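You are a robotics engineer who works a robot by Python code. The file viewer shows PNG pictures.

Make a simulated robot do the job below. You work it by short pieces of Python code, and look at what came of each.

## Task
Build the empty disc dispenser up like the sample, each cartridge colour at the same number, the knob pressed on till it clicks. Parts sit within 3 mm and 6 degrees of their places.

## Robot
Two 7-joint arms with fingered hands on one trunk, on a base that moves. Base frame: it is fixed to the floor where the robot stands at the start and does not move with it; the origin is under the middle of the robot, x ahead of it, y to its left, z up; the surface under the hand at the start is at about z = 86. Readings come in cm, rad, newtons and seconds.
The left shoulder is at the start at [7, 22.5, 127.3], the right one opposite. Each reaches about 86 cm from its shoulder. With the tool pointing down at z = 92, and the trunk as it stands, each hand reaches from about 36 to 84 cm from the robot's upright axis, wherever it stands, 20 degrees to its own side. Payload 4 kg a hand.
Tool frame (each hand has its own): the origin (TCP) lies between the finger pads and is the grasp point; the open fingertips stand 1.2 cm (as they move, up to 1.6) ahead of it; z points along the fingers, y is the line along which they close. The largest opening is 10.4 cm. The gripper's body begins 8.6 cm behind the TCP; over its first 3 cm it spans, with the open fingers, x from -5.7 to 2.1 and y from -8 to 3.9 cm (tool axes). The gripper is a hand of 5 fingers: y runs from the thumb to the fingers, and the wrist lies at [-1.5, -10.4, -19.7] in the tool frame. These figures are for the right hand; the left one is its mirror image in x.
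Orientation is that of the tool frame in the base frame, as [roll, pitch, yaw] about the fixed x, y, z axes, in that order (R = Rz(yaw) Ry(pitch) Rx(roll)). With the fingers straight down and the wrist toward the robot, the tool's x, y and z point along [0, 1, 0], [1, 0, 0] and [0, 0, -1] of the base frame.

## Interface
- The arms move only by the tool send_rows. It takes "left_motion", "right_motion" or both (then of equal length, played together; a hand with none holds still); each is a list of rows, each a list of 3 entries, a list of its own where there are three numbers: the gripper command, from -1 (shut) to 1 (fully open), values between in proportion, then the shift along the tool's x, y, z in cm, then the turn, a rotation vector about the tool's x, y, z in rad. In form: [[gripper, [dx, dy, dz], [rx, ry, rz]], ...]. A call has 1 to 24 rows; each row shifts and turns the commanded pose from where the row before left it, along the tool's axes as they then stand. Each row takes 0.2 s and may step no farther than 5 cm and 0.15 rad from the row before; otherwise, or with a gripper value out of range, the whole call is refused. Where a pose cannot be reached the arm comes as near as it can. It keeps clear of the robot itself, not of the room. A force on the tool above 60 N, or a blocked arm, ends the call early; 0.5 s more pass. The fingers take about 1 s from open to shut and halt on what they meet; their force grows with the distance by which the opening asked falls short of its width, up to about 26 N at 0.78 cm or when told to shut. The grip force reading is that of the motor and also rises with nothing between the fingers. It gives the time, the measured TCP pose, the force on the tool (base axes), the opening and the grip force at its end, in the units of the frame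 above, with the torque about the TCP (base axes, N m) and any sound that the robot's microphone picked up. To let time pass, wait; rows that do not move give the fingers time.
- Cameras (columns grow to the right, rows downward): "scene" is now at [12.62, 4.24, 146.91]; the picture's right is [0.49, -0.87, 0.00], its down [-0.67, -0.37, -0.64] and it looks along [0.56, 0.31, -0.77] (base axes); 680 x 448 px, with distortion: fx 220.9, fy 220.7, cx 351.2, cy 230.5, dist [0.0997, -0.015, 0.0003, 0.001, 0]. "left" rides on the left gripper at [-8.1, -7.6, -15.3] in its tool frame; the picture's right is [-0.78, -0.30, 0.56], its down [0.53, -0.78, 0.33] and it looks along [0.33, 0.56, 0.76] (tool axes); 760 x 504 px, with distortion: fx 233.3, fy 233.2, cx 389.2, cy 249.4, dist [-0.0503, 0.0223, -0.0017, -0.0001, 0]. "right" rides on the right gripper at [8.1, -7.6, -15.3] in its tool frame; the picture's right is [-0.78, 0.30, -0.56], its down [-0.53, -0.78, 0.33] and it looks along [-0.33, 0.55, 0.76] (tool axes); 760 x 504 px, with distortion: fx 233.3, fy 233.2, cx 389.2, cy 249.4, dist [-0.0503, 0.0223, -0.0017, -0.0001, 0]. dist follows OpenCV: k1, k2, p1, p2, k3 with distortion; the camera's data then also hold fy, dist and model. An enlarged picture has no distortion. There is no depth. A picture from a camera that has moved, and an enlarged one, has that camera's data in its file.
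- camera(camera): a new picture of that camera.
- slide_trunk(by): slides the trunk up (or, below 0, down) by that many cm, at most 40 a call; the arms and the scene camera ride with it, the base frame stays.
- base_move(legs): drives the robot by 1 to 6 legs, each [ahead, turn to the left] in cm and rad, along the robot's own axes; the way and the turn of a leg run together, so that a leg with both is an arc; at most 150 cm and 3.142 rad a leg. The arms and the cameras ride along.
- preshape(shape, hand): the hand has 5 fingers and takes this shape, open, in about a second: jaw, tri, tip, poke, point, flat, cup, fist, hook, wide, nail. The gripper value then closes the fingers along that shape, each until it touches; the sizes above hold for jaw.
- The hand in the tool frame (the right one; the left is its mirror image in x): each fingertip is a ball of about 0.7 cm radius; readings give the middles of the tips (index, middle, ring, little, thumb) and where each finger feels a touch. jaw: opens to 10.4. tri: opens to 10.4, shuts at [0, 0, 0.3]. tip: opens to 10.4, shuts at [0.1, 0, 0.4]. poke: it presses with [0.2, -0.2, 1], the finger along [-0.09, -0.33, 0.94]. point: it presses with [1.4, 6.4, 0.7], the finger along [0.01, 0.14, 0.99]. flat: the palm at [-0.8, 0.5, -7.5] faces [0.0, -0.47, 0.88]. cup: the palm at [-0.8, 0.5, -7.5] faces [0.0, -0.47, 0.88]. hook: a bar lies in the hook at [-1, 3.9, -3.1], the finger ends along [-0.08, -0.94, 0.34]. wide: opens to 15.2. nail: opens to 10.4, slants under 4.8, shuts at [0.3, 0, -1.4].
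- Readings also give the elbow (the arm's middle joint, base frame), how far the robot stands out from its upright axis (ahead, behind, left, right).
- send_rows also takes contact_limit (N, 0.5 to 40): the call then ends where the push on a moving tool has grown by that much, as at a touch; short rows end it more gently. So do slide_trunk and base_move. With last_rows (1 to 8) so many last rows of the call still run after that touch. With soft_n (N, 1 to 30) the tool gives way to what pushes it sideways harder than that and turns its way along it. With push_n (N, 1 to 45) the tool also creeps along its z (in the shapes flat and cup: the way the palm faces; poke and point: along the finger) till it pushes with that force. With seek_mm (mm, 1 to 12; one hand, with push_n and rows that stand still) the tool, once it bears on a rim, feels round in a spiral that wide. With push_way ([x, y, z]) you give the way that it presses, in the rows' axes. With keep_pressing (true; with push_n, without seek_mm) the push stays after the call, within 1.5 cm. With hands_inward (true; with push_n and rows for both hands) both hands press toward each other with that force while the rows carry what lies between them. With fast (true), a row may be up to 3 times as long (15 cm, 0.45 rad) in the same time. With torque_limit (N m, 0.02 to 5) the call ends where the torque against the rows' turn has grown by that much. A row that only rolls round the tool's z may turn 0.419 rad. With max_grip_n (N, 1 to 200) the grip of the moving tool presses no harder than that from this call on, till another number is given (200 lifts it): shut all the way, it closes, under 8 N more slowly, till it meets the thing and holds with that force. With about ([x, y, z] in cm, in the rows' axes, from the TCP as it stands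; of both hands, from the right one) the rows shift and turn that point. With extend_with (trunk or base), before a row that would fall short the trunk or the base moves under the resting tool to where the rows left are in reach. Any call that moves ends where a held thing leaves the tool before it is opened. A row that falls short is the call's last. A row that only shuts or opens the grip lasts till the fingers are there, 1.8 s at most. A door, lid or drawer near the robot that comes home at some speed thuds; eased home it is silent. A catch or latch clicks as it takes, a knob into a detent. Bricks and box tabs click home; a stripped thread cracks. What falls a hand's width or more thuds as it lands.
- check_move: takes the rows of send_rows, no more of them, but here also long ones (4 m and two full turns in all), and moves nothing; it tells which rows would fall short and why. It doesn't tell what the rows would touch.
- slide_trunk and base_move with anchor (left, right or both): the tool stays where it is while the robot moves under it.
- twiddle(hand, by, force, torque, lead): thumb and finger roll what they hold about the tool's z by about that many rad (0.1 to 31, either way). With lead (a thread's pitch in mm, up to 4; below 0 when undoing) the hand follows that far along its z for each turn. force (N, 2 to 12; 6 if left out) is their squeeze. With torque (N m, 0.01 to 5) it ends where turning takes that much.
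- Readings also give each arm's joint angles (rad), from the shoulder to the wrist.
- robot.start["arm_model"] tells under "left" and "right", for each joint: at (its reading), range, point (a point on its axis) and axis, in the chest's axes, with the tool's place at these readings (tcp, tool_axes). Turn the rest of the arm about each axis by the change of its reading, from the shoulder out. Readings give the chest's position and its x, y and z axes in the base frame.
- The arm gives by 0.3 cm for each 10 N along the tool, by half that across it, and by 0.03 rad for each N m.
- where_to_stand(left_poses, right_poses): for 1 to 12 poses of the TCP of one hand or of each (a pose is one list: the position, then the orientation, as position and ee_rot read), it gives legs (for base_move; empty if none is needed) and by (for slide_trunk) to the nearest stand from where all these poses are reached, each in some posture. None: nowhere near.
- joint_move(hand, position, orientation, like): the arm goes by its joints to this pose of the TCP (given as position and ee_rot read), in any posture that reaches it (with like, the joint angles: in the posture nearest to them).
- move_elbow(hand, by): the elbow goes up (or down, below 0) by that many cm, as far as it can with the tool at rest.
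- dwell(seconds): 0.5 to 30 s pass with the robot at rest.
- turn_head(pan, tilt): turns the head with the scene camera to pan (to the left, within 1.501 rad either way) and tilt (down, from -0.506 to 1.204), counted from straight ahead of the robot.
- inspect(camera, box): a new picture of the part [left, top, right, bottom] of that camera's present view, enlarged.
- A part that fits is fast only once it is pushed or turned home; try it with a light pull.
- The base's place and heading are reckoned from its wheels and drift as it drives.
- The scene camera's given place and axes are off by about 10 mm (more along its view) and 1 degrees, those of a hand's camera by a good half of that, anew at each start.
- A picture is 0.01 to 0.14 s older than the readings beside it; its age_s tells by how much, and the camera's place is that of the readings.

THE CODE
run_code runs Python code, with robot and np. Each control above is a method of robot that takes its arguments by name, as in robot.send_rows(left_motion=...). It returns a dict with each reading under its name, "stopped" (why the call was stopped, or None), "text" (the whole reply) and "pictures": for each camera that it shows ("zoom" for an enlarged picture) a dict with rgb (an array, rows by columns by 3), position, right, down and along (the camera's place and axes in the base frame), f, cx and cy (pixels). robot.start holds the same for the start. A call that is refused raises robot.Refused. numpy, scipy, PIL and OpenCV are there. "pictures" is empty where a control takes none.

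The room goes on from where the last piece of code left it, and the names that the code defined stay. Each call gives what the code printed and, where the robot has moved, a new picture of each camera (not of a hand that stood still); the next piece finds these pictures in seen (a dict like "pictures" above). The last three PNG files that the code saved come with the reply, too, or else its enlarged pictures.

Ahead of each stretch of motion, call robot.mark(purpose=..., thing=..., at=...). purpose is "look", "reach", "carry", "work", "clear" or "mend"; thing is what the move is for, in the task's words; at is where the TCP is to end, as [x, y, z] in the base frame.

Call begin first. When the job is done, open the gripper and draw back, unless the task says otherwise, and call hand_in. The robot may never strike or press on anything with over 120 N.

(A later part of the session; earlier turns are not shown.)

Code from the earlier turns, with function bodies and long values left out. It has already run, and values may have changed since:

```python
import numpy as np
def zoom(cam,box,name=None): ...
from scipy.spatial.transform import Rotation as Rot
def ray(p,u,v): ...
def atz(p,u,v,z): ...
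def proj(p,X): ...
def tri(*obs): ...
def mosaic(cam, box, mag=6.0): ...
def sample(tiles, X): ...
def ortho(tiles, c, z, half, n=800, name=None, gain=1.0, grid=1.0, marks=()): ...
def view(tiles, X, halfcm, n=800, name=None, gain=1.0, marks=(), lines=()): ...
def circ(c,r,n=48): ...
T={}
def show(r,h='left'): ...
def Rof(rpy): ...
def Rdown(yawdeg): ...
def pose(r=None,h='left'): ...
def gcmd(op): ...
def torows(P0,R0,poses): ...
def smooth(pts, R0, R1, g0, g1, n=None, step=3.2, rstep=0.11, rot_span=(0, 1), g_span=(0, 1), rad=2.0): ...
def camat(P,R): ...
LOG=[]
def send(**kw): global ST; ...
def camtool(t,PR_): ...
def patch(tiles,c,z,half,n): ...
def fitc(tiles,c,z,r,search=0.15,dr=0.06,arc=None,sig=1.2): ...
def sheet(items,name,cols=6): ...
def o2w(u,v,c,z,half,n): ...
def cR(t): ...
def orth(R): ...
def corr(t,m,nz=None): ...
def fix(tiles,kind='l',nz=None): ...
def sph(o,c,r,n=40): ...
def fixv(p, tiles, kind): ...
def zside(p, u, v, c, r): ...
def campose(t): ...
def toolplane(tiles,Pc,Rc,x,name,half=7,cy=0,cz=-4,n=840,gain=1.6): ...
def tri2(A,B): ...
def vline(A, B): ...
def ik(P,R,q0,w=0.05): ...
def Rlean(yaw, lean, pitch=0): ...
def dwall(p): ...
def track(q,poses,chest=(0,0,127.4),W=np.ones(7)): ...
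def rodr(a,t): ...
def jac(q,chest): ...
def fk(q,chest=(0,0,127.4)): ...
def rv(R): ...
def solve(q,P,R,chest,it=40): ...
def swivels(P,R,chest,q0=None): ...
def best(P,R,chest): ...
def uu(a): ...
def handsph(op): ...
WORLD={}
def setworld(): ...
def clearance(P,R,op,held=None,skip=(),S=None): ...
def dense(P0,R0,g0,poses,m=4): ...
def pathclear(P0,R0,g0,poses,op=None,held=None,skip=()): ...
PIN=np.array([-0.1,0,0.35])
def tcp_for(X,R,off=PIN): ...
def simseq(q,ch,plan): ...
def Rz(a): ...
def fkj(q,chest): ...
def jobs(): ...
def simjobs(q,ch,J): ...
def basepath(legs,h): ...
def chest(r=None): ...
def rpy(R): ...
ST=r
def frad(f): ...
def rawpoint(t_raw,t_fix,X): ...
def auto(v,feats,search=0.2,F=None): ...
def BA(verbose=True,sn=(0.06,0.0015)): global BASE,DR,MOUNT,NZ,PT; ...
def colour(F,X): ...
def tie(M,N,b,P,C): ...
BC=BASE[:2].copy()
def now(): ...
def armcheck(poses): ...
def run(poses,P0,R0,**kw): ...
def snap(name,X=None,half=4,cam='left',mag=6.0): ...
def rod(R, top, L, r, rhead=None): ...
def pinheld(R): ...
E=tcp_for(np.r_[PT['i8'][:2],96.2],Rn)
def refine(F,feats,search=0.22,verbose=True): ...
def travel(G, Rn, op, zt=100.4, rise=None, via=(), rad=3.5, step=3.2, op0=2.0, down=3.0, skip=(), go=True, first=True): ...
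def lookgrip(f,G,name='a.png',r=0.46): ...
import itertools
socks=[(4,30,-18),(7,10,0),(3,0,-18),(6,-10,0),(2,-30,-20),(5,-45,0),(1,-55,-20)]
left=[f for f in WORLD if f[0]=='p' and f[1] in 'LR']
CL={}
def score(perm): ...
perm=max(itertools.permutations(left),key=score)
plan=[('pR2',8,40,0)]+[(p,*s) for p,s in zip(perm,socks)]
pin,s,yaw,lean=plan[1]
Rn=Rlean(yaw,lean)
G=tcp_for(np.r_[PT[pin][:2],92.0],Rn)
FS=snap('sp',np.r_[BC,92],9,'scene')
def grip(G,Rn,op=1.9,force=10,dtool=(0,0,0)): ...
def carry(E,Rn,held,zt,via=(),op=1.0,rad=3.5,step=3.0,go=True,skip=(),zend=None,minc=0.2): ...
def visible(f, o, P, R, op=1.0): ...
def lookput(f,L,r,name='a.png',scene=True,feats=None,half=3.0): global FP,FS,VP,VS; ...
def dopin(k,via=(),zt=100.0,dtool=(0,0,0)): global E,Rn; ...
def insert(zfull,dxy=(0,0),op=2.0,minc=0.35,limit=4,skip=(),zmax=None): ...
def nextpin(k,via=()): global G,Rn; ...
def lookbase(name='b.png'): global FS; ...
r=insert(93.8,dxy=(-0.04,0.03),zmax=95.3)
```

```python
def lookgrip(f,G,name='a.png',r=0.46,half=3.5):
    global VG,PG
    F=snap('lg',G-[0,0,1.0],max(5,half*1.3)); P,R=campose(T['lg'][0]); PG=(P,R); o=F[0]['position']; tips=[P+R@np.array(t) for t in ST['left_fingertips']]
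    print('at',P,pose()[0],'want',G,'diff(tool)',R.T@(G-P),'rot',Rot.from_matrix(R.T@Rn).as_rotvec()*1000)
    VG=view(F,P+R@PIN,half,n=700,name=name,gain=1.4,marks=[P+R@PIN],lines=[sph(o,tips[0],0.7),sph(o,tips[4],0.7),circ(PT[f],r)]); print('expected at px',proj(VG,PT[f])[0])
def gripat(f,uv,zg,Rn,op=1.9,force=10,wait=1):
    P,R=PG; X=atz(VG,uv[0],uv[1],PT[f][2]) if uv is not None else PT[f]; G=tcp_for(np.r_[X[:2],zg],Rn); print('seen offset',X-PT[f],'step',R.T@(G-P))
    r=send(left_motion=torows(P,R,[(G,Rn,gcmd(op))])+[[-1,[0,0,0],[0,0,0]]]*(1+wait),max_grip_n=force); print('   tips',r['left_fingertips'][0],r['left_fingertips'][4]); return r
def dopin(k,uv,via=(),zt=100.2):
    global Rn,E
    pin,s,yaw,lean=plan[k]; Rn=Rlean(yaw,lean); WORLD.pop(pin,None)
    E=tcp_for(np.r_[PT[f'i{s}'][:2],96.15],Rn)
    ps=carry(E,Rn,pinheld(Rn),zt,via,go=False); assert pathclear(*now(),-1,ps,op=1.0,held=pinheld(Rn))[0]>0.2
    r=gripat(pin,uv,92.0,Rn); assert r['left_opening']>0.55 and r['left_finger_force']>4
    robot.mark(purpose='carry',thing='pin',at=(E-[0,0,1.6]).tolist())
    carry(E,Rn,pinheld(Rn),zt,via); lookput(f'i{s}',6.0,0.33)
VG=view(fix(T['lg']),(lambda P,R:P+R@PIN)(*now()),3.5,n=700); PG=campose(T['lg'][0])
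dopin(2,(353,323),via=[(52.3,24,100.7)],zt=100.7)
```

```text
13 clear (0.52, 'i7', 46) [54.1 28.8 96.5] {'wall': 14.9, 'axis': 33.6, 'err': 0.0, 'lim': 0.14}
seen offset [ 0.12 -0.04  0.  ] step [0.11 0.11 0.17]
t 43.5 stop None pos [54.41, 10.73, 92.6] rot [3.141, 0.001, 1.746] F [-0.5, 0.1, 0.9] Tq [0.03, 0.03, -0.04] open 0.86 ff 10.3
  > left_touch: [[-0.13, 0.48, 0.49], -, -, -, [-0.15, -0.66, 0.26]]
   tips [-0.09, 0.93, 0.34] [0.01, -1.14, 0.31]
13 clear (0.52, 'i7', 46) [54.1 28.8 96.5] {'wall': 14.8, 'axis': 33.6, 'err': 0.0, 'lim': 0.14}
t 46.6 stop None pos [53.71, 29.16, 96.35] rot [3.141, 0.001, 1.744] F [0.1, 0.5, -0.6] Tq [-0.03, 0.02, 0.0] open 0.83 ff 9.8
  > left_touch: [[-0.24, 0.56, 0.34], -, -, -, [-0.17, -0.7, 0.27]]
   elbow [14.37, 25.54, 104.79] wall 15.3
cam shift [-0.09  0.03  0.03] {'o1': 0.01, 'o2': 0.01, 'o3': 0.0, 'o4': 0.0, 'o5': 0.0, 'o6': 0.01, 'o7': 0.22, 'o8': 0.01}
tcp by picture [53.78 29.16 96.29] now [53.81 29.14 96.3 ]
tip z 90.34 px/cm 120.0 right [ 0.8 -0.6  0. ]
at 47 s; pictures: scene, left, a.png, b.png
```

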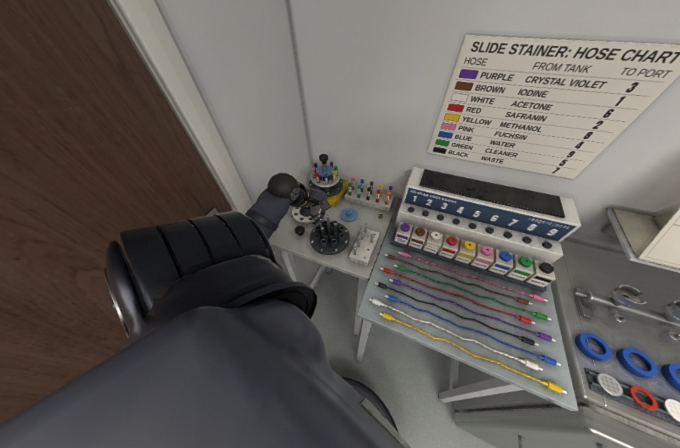

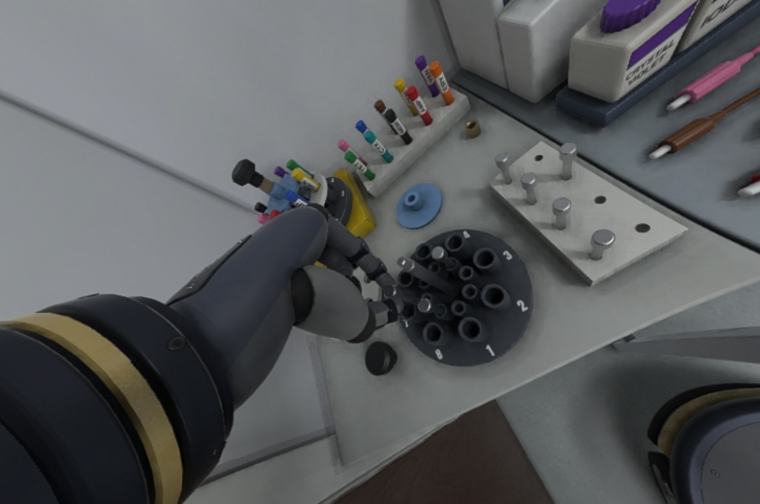

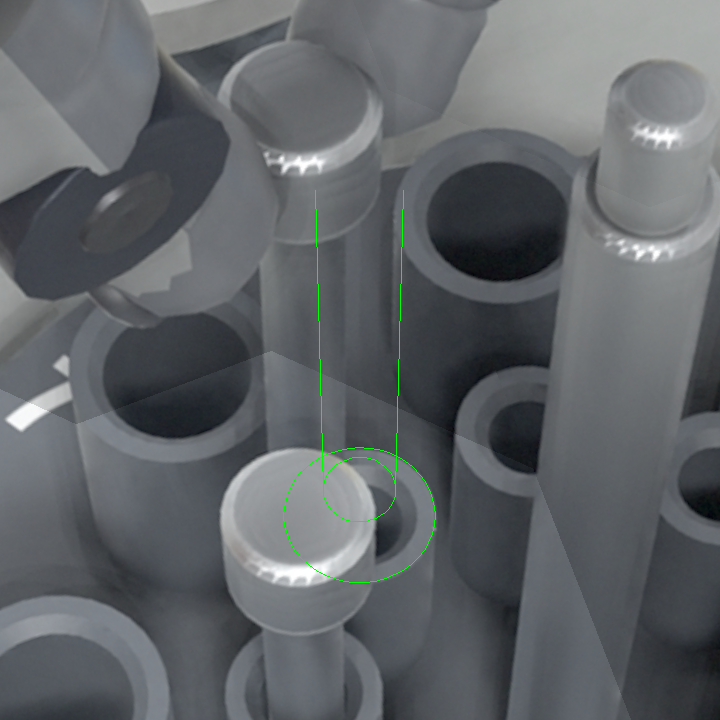

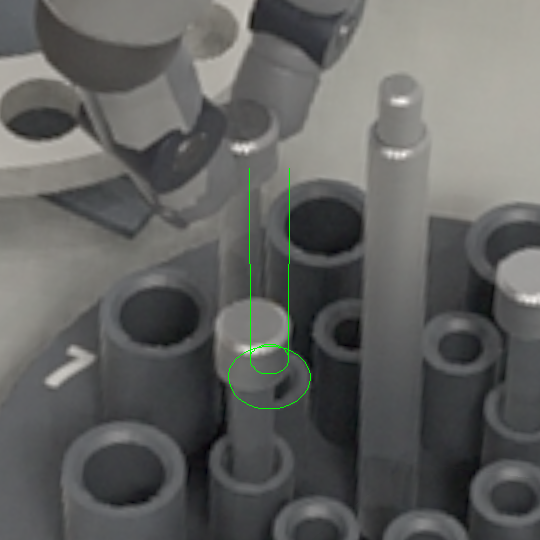

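```python
r=robot.check_move(left_motion=[[-1,[0,0,0],[0,0,0]]]); tp=np.array(r['left fingertips at the last pose, as now bent (base frame)'])
P,R=pose(); print(tp-(P+np.array(ST['left_fingertips'])@R.T)); print(ST['text'])
for l in LOG[1:]:
    q=np.array(l['left_joint angles']); print(l['time_s'],np.array(l['left_position']),fk(q,chest(l))[0]-l['left_position'],q,l['chest position'])
```

```text
[[ 0.26 -0.23 -0.11]
 [ 0.32 -0.22 -0.15]
 [ 0.29 -0.27 -0.04]
 [ 0.3  -0.17 -0.07]
 [ 0.21 -0.27 -0.04]]
time_s: 46.6
left_position: [53.71, 29.16, 96.35]
left_ee_rot: [3.141, 0.001, 1.744]
left_wrist_force: [0.1, 0.5, -0.6]
left_wrist_torque: [-0.03, 0.02, 0.0]
left_opening: 0.83
left_finger_force: 9.8
left_shape: tip
left_fingertips: [[-0.09, 0.93, 0.34], [0.8, -0.19, -6.0], [2.52, -0.47, -6.49], [3.66, -0.58, -7.02], [0.01, -1.14, 0.31]]
left_touch: [[-0.24, 0.56, 0.34], -, -, -, [-0.17, -0.7, 0.27]]
left_joint angles: [-0.337, 0.482, 0.663, 2.077, 0.586, -1.353, 0.093]
left_elbow: [14.37, 25.54, 104.79]
right_position: [47.73, -45.88, 124.23]
right_ee_rot: [3.14, -0.001, 1.365]
right_wrist_force: [-0.2, -0.4, 1.6]
right_wrist_torque: [0.0, 0.01, -0.01]
right_opening: 10.35
right_finger_force: 0.0
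right_shape: jaw
right_fingertips: [[0.63, 5.85, 0.32], [-1.14, 5.85, 0.39], [-2.81, 5.91, 0.04], [-4.27, 5.7, -1.79], [0.01, -5.83, 0.16]]
right_joint angles: [1.848, 1.169, -1.445, 2.255, -1.817, 1.496, -2.054]
right_elbow: [17.74, -67.82, 136.4]
left joints allow a turn about the tool's z of: [3.491, -4.189]
trunk travel left (down, up): [-81.8, 12.2]
robot x, y, heading: [7.7, -12.64, -0.211]
stands out: [53.7, 27.0, 57.1, 58.8]
chest position: [7.54, -12.73, 132.26]
chest axes: [[0.9789, -0.2045, -0.0001], [0.2045, 0.9789, -0.0001], [0.0001, 0.0001, 1.0]]
head pan, tilt: [0.85, 0.871]
20.8 [57.84 11.63 92.42] [-0.08 -0.06 -0.05] [-0.03  0.17  0.03  2.07 -0.32 -1.63  0.83] [7.6, -12.68, 132.41]
22.7 [57.92 11.64 92.47] [-0.04 -0.01 -0.04] [-0.03  0.21  0.01  2.07 -0.29 -1.64  0.86] [7.59, -12.71, 132.38]
25.6 [52.59 27.69 96.7 ] [ 0.08 -0.07 -0.02] [-0.23  0.33  0.53  2.2   0.08 -1.58  0.56] [7.58, -12.7, 132.33]
27.2 [52.31 27.65 93.93] [ 0.15  0.08 -0.1 ] [-0.26  0.29  0.52  2.15  0.06 -1.49  0.56] [7.59, -12.71, 132.33]
31.9 [64.58 13.43 92.26] [ 0.09 -0.01  0.  ] [ 0.25  0.33 -0.18  1.74 -0.31 -1.7   0.69] [7.6, -12.72, 132.43]
33.0 [64.87 13.41 92.5 ] [ 0.07 -0.07 -0.15] [ 0.27  0.33 -0.17  1.73 -0.3  -1.7   0.67] [7.58, -12.73, 132.32]
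36.2 [56.9  25.24 96.69] [-0.    0.   -0.15] [-0.05  0.49  0.18  2.07 -0.1  -1.71  0.52] [7.59, -12.71, 132.3]
38.0 [57.06 25.16 93.72] [-0.   -0.05 -0.15] [-0.08  0.47  0.16  2.01 -0.14 -1.62  0.55] [7.59, -12.71, 132.3]
41.6 [54.23 10.47 92.7 ] [-0.1  -0.01 -0.19] [-0.23  0.33  0.08  2.23  0.06 -1.43  0.48] [7.53, -12.74, 132.26]
43.5 [54.41 10.73 92.6 ] [-0.06 -0.11 -0.23] [-0.23  0.33  0.09  2.22  0.07 -1.41  0.48] [7.54, -12.75, 132.25]
46.6 [53.71 29.16 96.35] [ 0.07  0.04 -0.08] [-0.34  0.48  0.66  2.08  0.59 -1.35  0.09] [7.54, -12.73, 132.26]
at 47 s; pictures: scene
```

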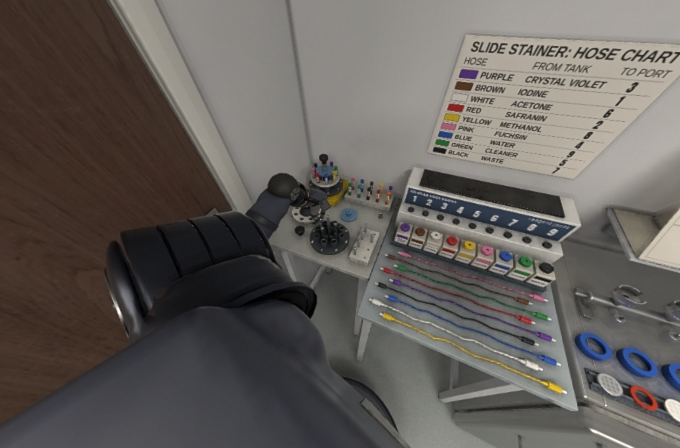

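```python
def cmdoff():
    r=robot.check_move(left_motion=[[-1,[0,0,0],[0,0,0]]]); tp=np.array(r['left fingertips at the last pose, as now bent (base frame)'])
    P,R=pose(); return (tp-(P+np.array(ST['left_fingertips'])@R.T)).mean(0)
def nudge(d,g=-1,still=1,**kw):
    P,R=now(); r=run([(P+np.array(d),R,g)]*(1+still),P,R,**kw); print('   moved',now()[0]-P,'cmd-meas',cmdoff()); return r
nudge([0.28,-0.34,0.0])
lookput('i7',6.0,0.33)
```

```text
t 47.1 stop None pos [54.04, 28.72, 96.15] rot [3.141, 0.001, 1.746] F [-0.4, -0.4, -1.3] Tq [0.01, 0.04, 0.02] open 0.83 ff 9.7
  > left_touch: [[-0.2, 0.45, 0.42], -, -, -, [-0.16, -0.66, 0.27]]
   elbow [14.62, 25.15, 104.22] wall 15.8
   moved [ 0.35 -0.47 -0.13] cmd-meas [ 0.25 -0.09  0.12]
cam shift [-0.11  0.13  0.07] {'o1': 0.01, 'o2': 0.0, 'o3': 0.01, 'o4': 0.0, 'o5': 0.0, 'o6': 0.01, 'o8': 0.01, 'i1': 0.0}
tcp by picture [54.13 28.77 96.25] now [54.16 28.67 96.17]
tip z 90.3 px/cm 120.0 right [ 0.83 -0.56  0.  ]
at 47 s; pictures: scene, left, a.png, b.png
```

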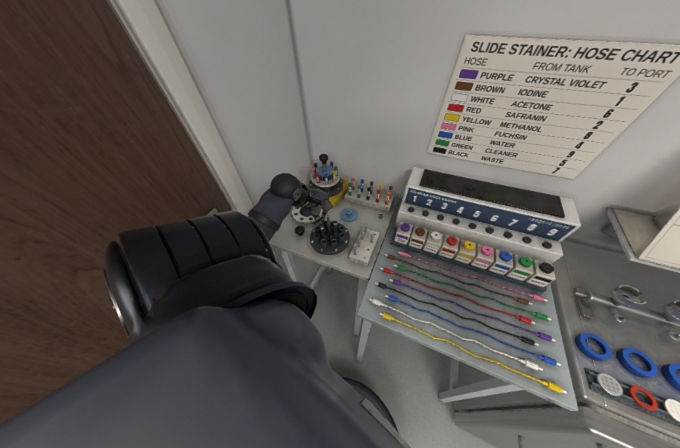

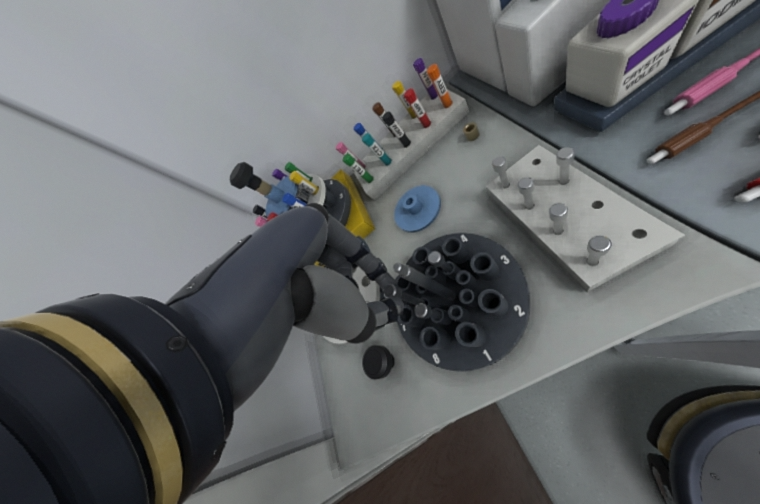

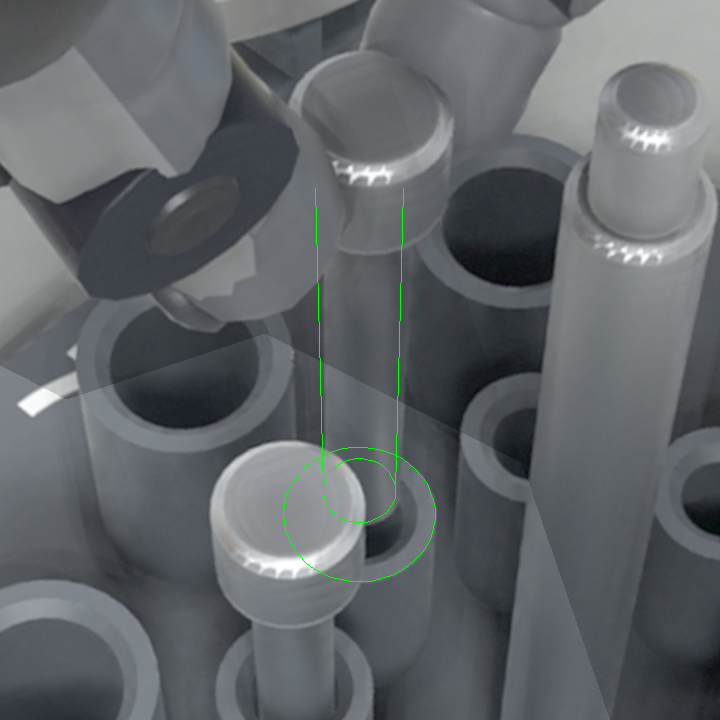

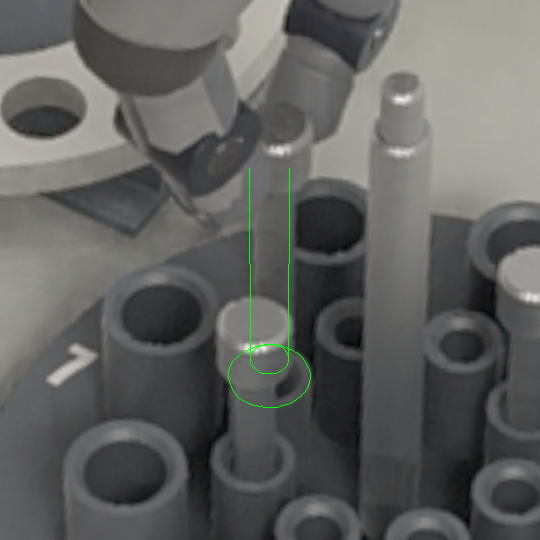

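```python
r=insert(93.8,dxy=(-0.03,0.02),zmax=95.3,minc=0.3)
if r['stopped'] is None: nextpin(3,via=[(55,22,101)])
```

```text
down to 94.95 (0.31, 'pin8', 8)
t 48.4 stop None pos [54.18, 28.62, 95.0] rot [3.141, 0.001, 1.746] F [1.0, 0.3, -0.5] Tq [-0.01, 0.01, 0.0] open 0.83 ff 10.4
  > left_touch: [[-0.21, 0.47, 0.44], -, -, -, [-0.15, -0.72, 0.38]]
   elbow [14.32, 24.84, 104.26] wall 16.0
13 clear (0.33, 'pin8', 8) [54.2 28.6 95. ] {'wall': 14.8, 'axis': 38.3, 'err': 0.0, 'lim': 0.26}
t 52.3 stop None pos [61.32, 12.33, 92.26] rot [-3.134, -0.316, 1.566] F [0.5, -0.2, 0.4] Tq [0.01, 0.0, 0.01] open 2.06 ff 0.1
   elbow [24.78, 22.54, 103.32] wall 20.9
at [61.41 12.36 92.28] [61.32 12.33 92.26] want [61.31 12.45 92.36] diff(tool) [ 0.11 -0.1  -0.05] rot [-1.5  -2.73 -4.58]
expected at px [335.98 310.34]
at 52 s; pictures: scene, left, a.png, b.png
```

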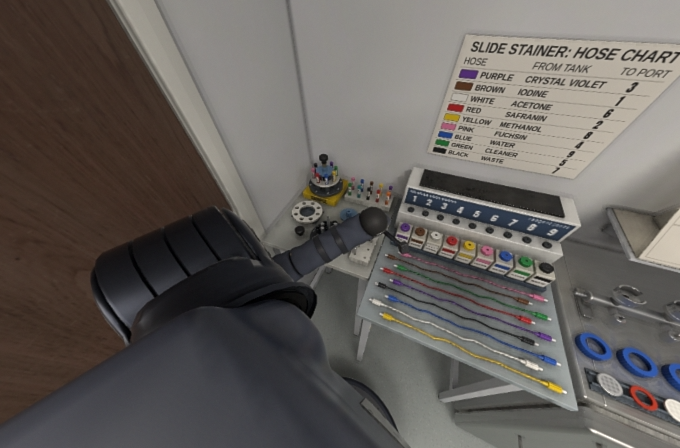

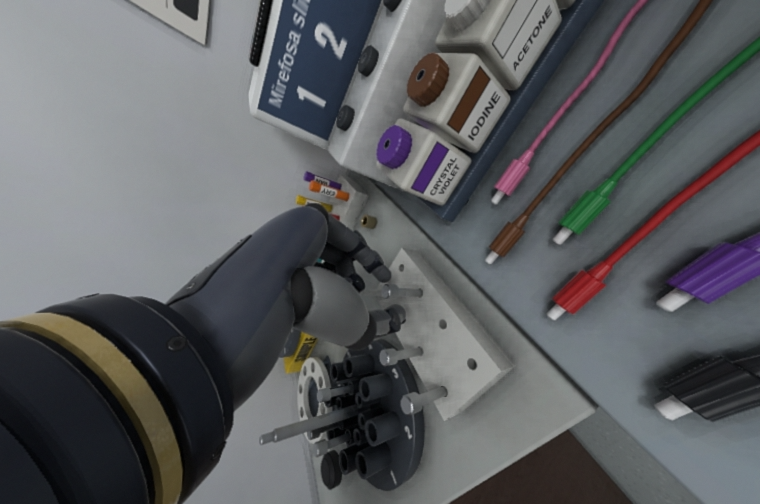

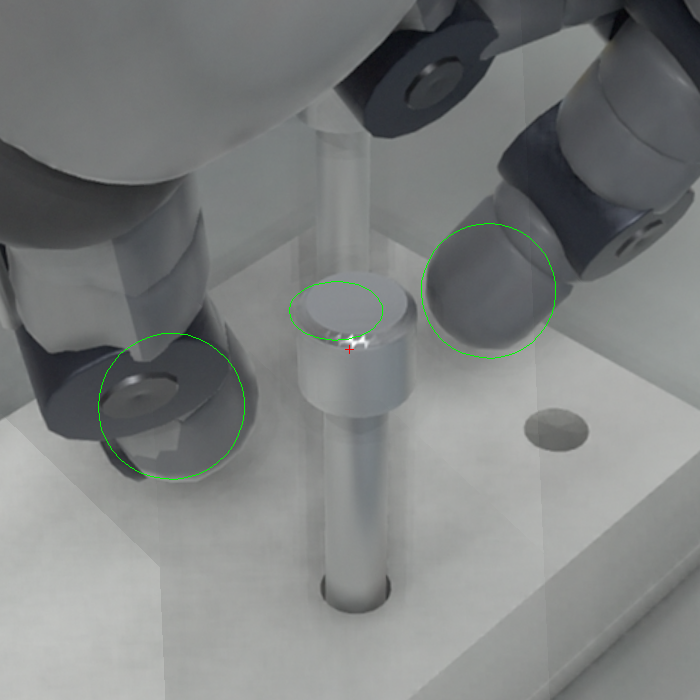

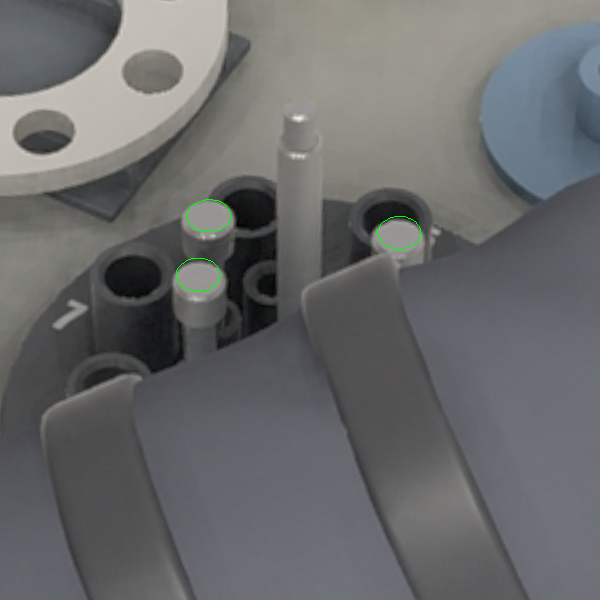

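```python
dopin(3,(356,306),zt=99.9)
```

```text
10 clear (0.52, 'i3', 46) [55.4 24.  96.5] {'wall': 13.1, 'axis': 39.2, 'err': 0.0, 'lim': 0.27}
seen offset [ 0.2  -0.05  0.  ] step [ 0.07  0.1  -0.06]
t 54.0 stop None pos [61.36, 12.55, 92.41] rot [-3.136, -0.316, 1.566] F [0.6, -0.4, 0.4] Tq [-0.01, -0.05, 0.0] open 0.68 ff 10.2
  > left_touch: [[-0.29, 0.4, 0.4], -, -, -, [-0.16, -0.65, 0.15]]
   tips [-0.23, 0.79, 0.39] [-0.03, -1.16, 0.31]
10 clear (0.52, 'i3', 46) [55.4 24.  96.5] {'wall': 13.1, 'axis': 39.3, 'err': 0.0, 'lim': 0.27}
t 56.5 stop None pos [55.41, 24.21, 96.54] rot [-3.141, -0.313, 1.575] F [0.9, 0.3, -0.4] Tq [0.01, 0.0, 0.0] open 0.52 ff 10.0
  > left_touch: [[-0.32, 0.41, 0.41], -, -, -, [-0.27, -0.74, 0.33]]
   elbow [16.74, 28.08, 106.27] wall 13.5
cam shift [-0.08  0.1   0.06] {'o1': 0.01, 'o2': 0.01, 'o3': 0.0, 'o4': 0.01, 'o8': 0.01, 'i1': 0.0, 'i2': 0.0}
tcp by picture [55.41 24.2  96.56] now [55.45 24.15 96.52]
tip z 90.6 px/cm 120.0 right [ 0.85 -0.53  0.  ]
at 56 s; pictures: scene, left, a.png, b.png
```

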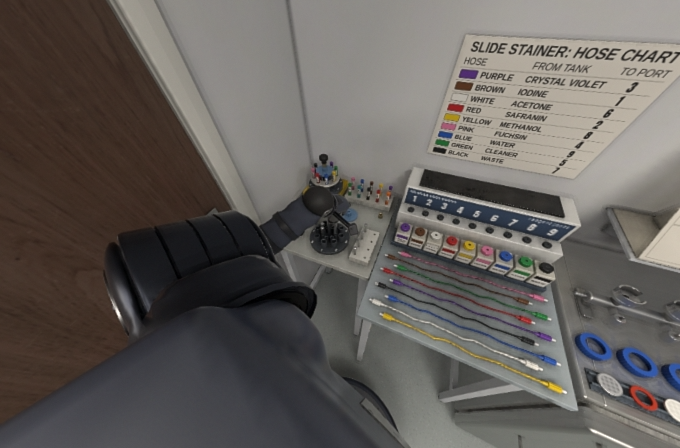

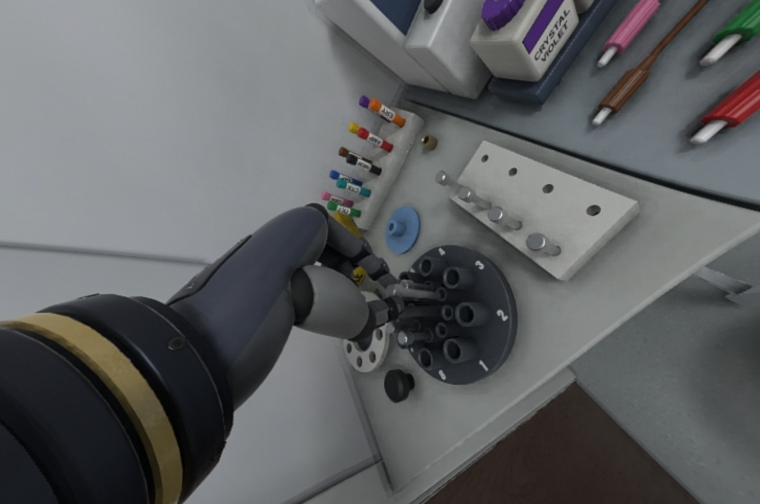

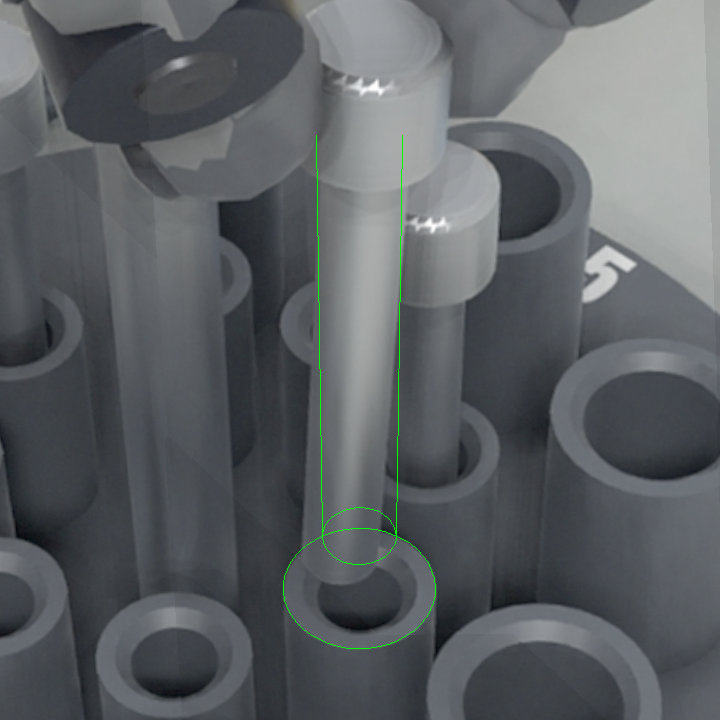

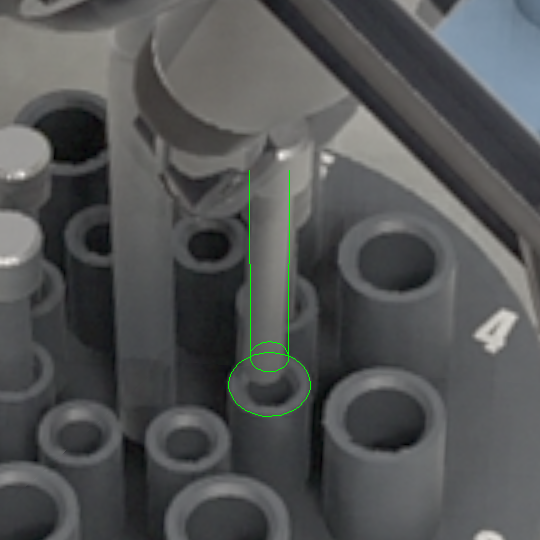

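```python
r=insert(93.8,dxy=(0.17,-0.02),zmax=95.3,minc=0.3)
ch=chest()
sw=swivels(*pose(),ch,np.array(ST['left_joint angles'])); sw=[s for s in sw if s[1][3][2]<115]; sw.sort(key=lambda t:t[1][3][1])
J=[(np.r_[PT[p][:2],92.4],np.r_[PT[f'i{s}'][:2],95],Rlean(y,l),100.5) for p,s,y,l in plan[4:]]
print(ST['left_joint angles'],simjobs(np.array(ST['left_joint angles']),ch,J)[:,0])
for qq,p in sw[::2]: print(p[3],qq,simjobs(qq,ch,J)[:,0])
```

```text
down to 94.9 (0.33, 'pin4', 0)
t 57.9 stop stopped in row 5 (left hand): the force on the tool changed by as much as was asked; the commanded pose now lies on the row's line, as far along as the tool got pos [55.6, 24.15, 95.96] rot [3.141, -0.313, 1.575] F [0.2, -0.1, 2.0] Tq [0.02, -0.01, -0.02] open 0.64 ff 10.4
  > left_touch: [[-0.48, 0.37, 0.39], -, -, -, [-0.26, -0.63, 0.22]]
  > stopped in row 5 (left hand): the force on the tool changed by as much as was asked; the commanded pose now lies on the row's line, as far along as the tool got
   elbow [16.7, 27.51, 105.97] wall 14.0
[-0.307, 0.595, 0.304, 2.175, 0.241, -1.372, 0.192] [11.48  8.87  7.11  5.75]
[ 29.01  -4.15 103.08] [ 0.36 -0.35  0.99  2.17 -0.17 -1.43 -1.04] [40.45 38.6  25.72 25.51]
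[ 26.9   -1.63 101.54] [ 0.27 -0.28  0.89  2.17 -0.13 -1.45 -0.92] [38.24 38.16 25.65 25.42]
[ 24.85   1.24 100.34] [ 0.18 -0.2   0.8   2.17 -0.08 -1.46 -0.8 ] [35.76 35.64 25.76 25.55]
[22.92  4.43 99.55] [ 0.09 -0.12  0.72  2.17 -0.04 -1.47 -0.67] [33.02 32.81 25.44 25.18]
[21.17  7.88 99.21] [ 0.02 -0.02  0.64  2.17  0.01 -1.47 -0.54] [30.05 29.12 24.42 23.99]
[19.65 11.51 99.35] [-0.05  0.08  0.57  2.17  0.05 -1.46 -0.41] [26.81 25.29 21.24 20.46]
[18.41 15.23 99.98] [-0.12  0.19  0.5   2.17  0.1  -1.45 -0.28] [23.38 21.4  17.89 16.92]
[ 17.48  18.97 101.1 ] [-0.18  0.3   0.44  2.17  0.14 -1.44 -0.15] [19.87 17.5  14.56 13.44]
[ 16.89  22.64 102.7 ] [-0.23  0.42  0.38  2.17  0.19 -1.42 -0.01] [16.39 13.8  11.38 10.14]
[ 16.67  26.13 104.75] [-0.28  0.54  0.33  2.17  0.23 -1.39  0.12] [13.05 10.4   8.44  7.11]
[ 16.83  29.38 107.21] [-0.33  0.66  0.28  2.17  0.26 -1.36  0.26] [9.98 7.44 5.89 4.49]
[ 17.35  32.3  110.01] [-0.37  0.78  0.23  2.17  0.29 -1.32  0.39] [7.31 5.04 3.97 2.64]
[ 18.24  34.82 113.1 ] [-0.41  0.91  0.19  2.17  0.32 -1.28  0.53] [5.24 3.43 2.7  3.68]
at 58 s; pictures: scene, left
```

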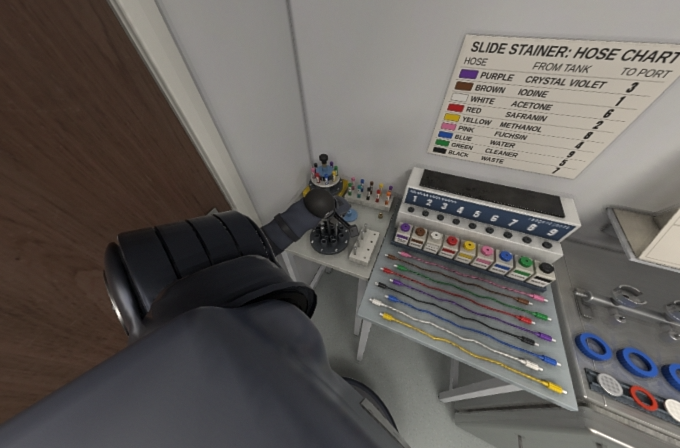

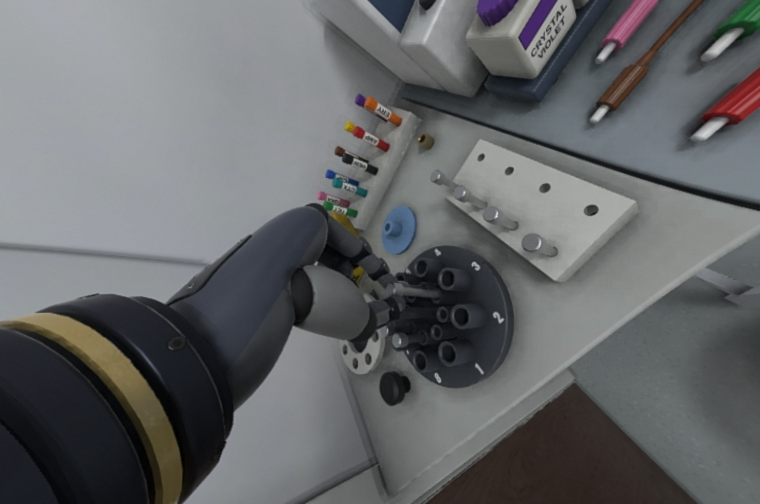

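```python
lookput('i3',6.0,0.33)
view(FP,PT['i3'],1.3,name='c.png',gain=1.8,n=700)
print(ST['left_fingertips'],cmdoff())
```

```text
cam shift [-0.11 -0.04  0.01] {'o1': 0.01, 'o2': 0.01, 'o3': 0.01, 'o4': 0.01, 'o8': 0.01, 'i1': 0.0, 'i2': 0.0}
tcp by picture [55.52 24.1  95.88] now [55.62 24.15 95.91]
tip z 89.92 px/cm 120.0 right [ 0.85 -0.52  0.  ]
[[-0.27, 0.92, 0.41], [0.74, -0.24, -5.99], [2.43, -0.58, -6.69], [3.75, -0.6, -7.11], [-0.15, -1.24, 0.32]] [-0.05 -0.19 -0.15]
at 58 s; pictures: scene, a.png, b.png, c.png
```

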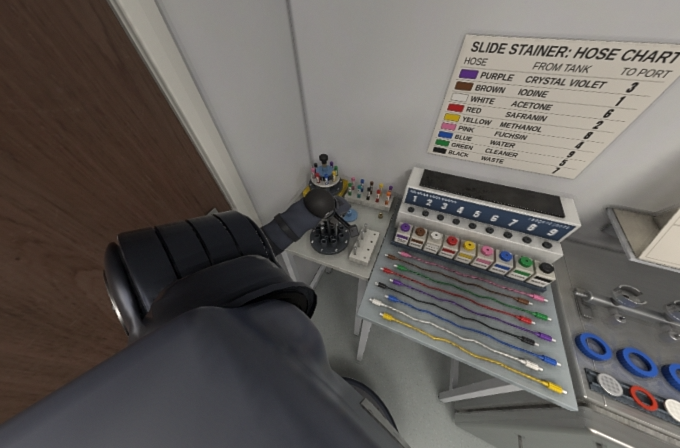

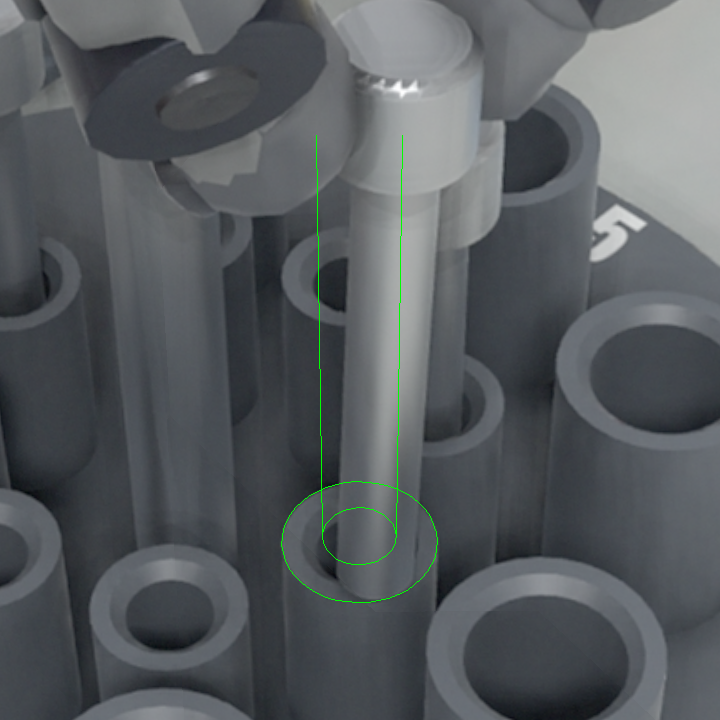

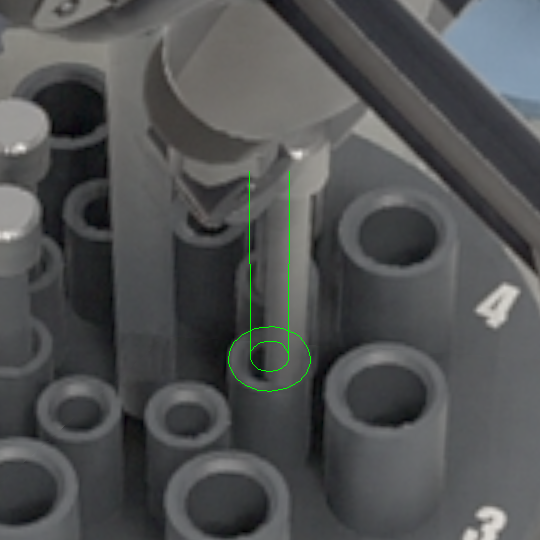

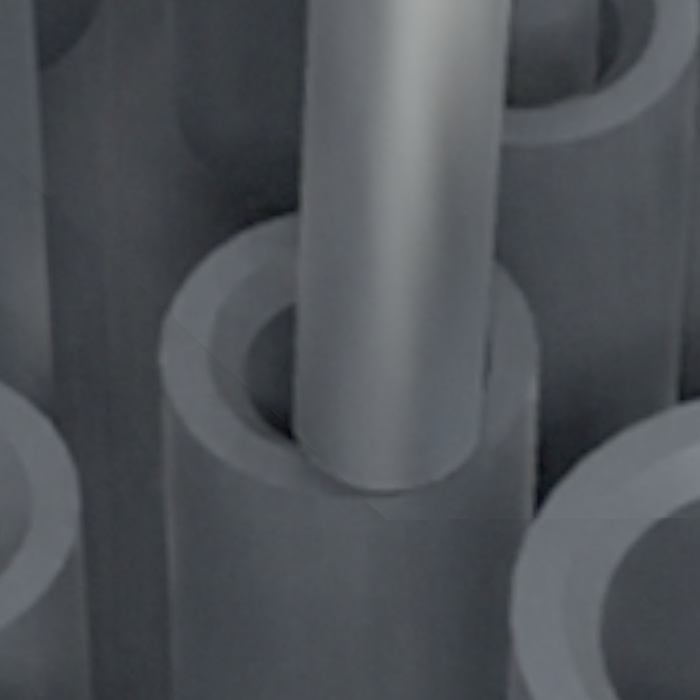

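```python
robot.mark(purpose='mend',thing='pin',at=[55.6,24.4,94.9])
P,R=now(); r=run([(P+[0,0.05,0.35],R,-1),(P+[0.03,0.33,0.4],R,-1),(P+[0.03,0.33,0.4],R,-1)],P,R)
lookput('i3',6.0,0.33)
view(FP,PT['i3'],1.3,name='c.png',gain=1.8,n=700)
print(ST['left_fingertips'],cmdoff())
```

```text
t 58.7 stop None pos [55.45, 24.35, 96.3] rot [-3.141, -0.313, 1.575] F [-0.8, 1.3, -0.1] Tq [-0.01, 0.0, -0.01] open 0.63 ff 10.1
  > left_touch: [[-0.43, 0.36, 0.42], -, -, -, [-0.31, -0.6, 0.21]]
   elbow [16.65, 27.66, 105.87] wall 13.9
cam shift [-0.06  0.09  0.01] {'o1': 0.01, 'o2': 0.0, 'o3': 0.0, 'o4': 0.0, 'o8': 0.01, 'i1': 0.0, 'i2': 0.0}
tcp by picture [55.4  24.34 96.29] now [55.46 24.29 96.29]
tip z 90.32 px/cm 120.0 right [ 0.85 -0.53  0.  ]
[[-0.27, 0.92, 0.41], [0.74, -0.24, -5.99], [2.43, -0.58, -6.69], [3.75, -0.6, -7.11], [-0.15, -1.24, 0.32]] [ 0.1  -0.07 -0.09]
at 59 s; pictures: scene, left, a.png, b.png, c.png
```

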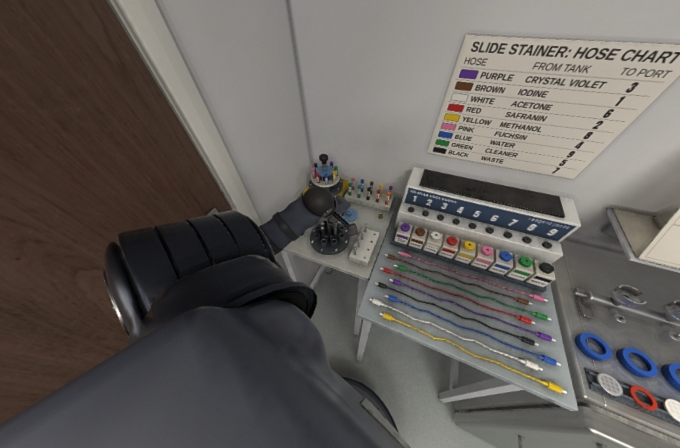

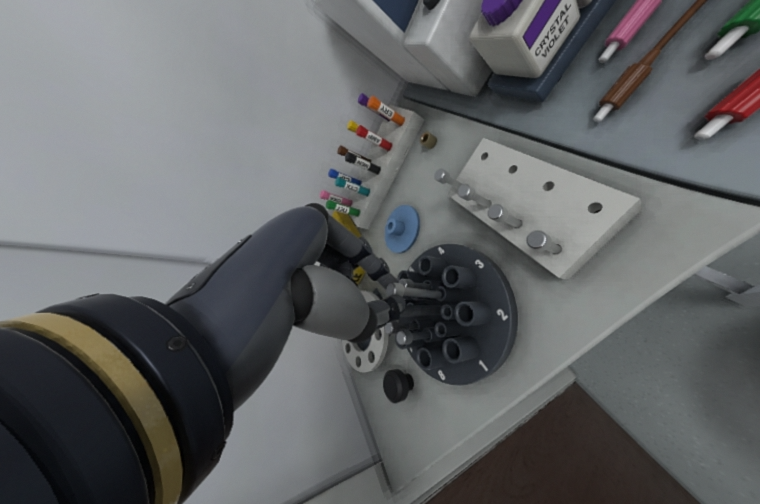

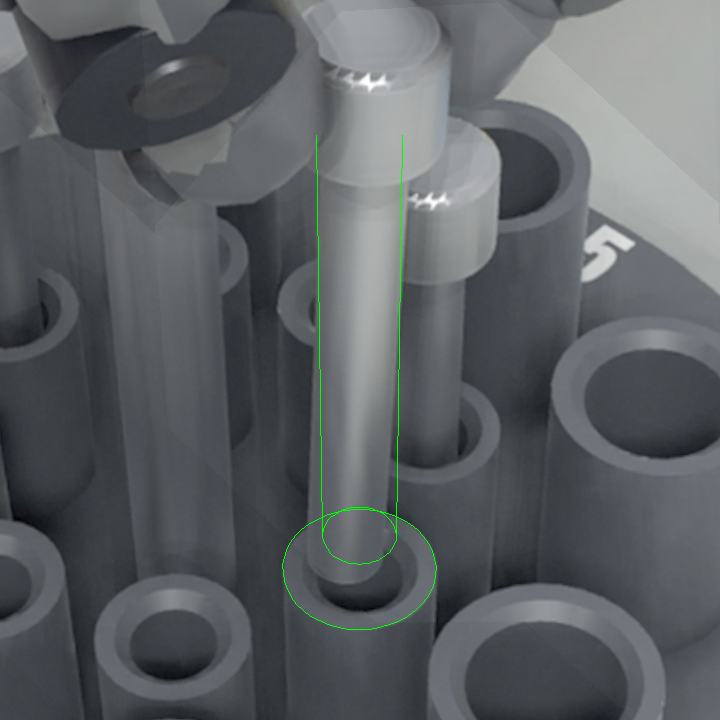

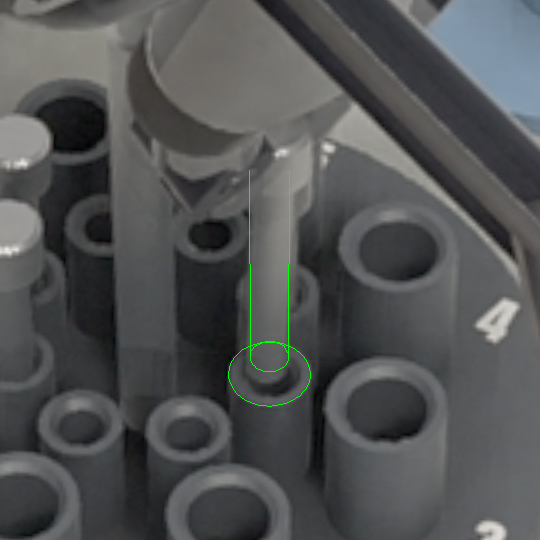

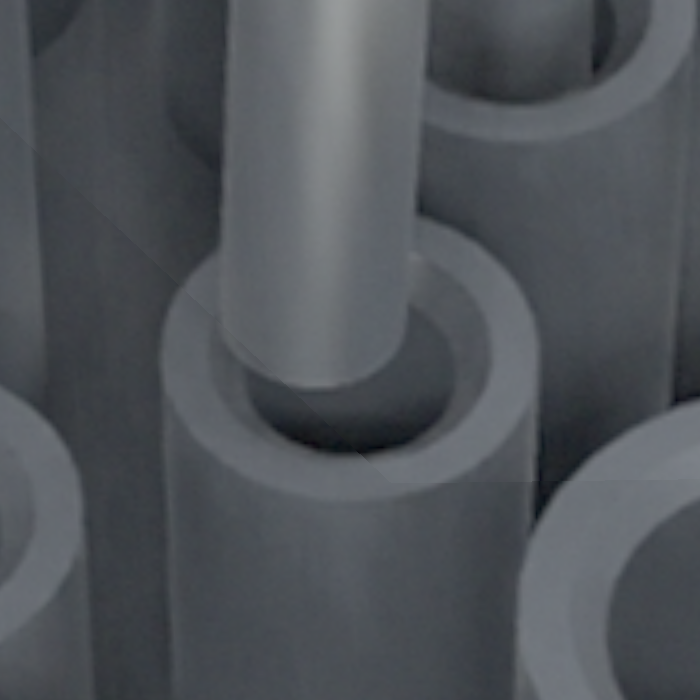

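```python
robot.mark(purpose='carry',thing='pin',at=[55.55,24.4,94.9])
r=insert(93.8,dxy=(0.14,0.09),zmax=95.3,minc=0.3)
lookput('i3',6.0,0.33,scene=False)
```

```text
down to 95.0 (0.33, 'pin4', 0)
t 59.9 stop None pos [55.74, 24.39, 95.05] rot [-3.141, -0.313, 1.575] F [-0.2, -0.5, 0.1] Tq [0.02, -0.01, -0.03] open 0.63 ff 10.2
  > left_touch: [[-0.36, 0.43, 0.4], -, -, -, [-0.4, -0.57, 0.11]]
   elbow [16.51, 27.86, 105.82] wall 13.6
cam shift [-0.16  0.14  0.11] {'o1': 0.0, 'o2': 0.01, 'o3': 0.01, 'o4': 0.01, 'o8': 0.01, 'i1': 0.0, 'i2': 0.0}
tcp by picture [55.67 24.31 95.04] now [55.8  24.25 94.98]
tip z 89.08 px/cm 120.0 right [ 0.86 -0.52  0.  ]
at 60 s; pictures: scene, left, a.png
```

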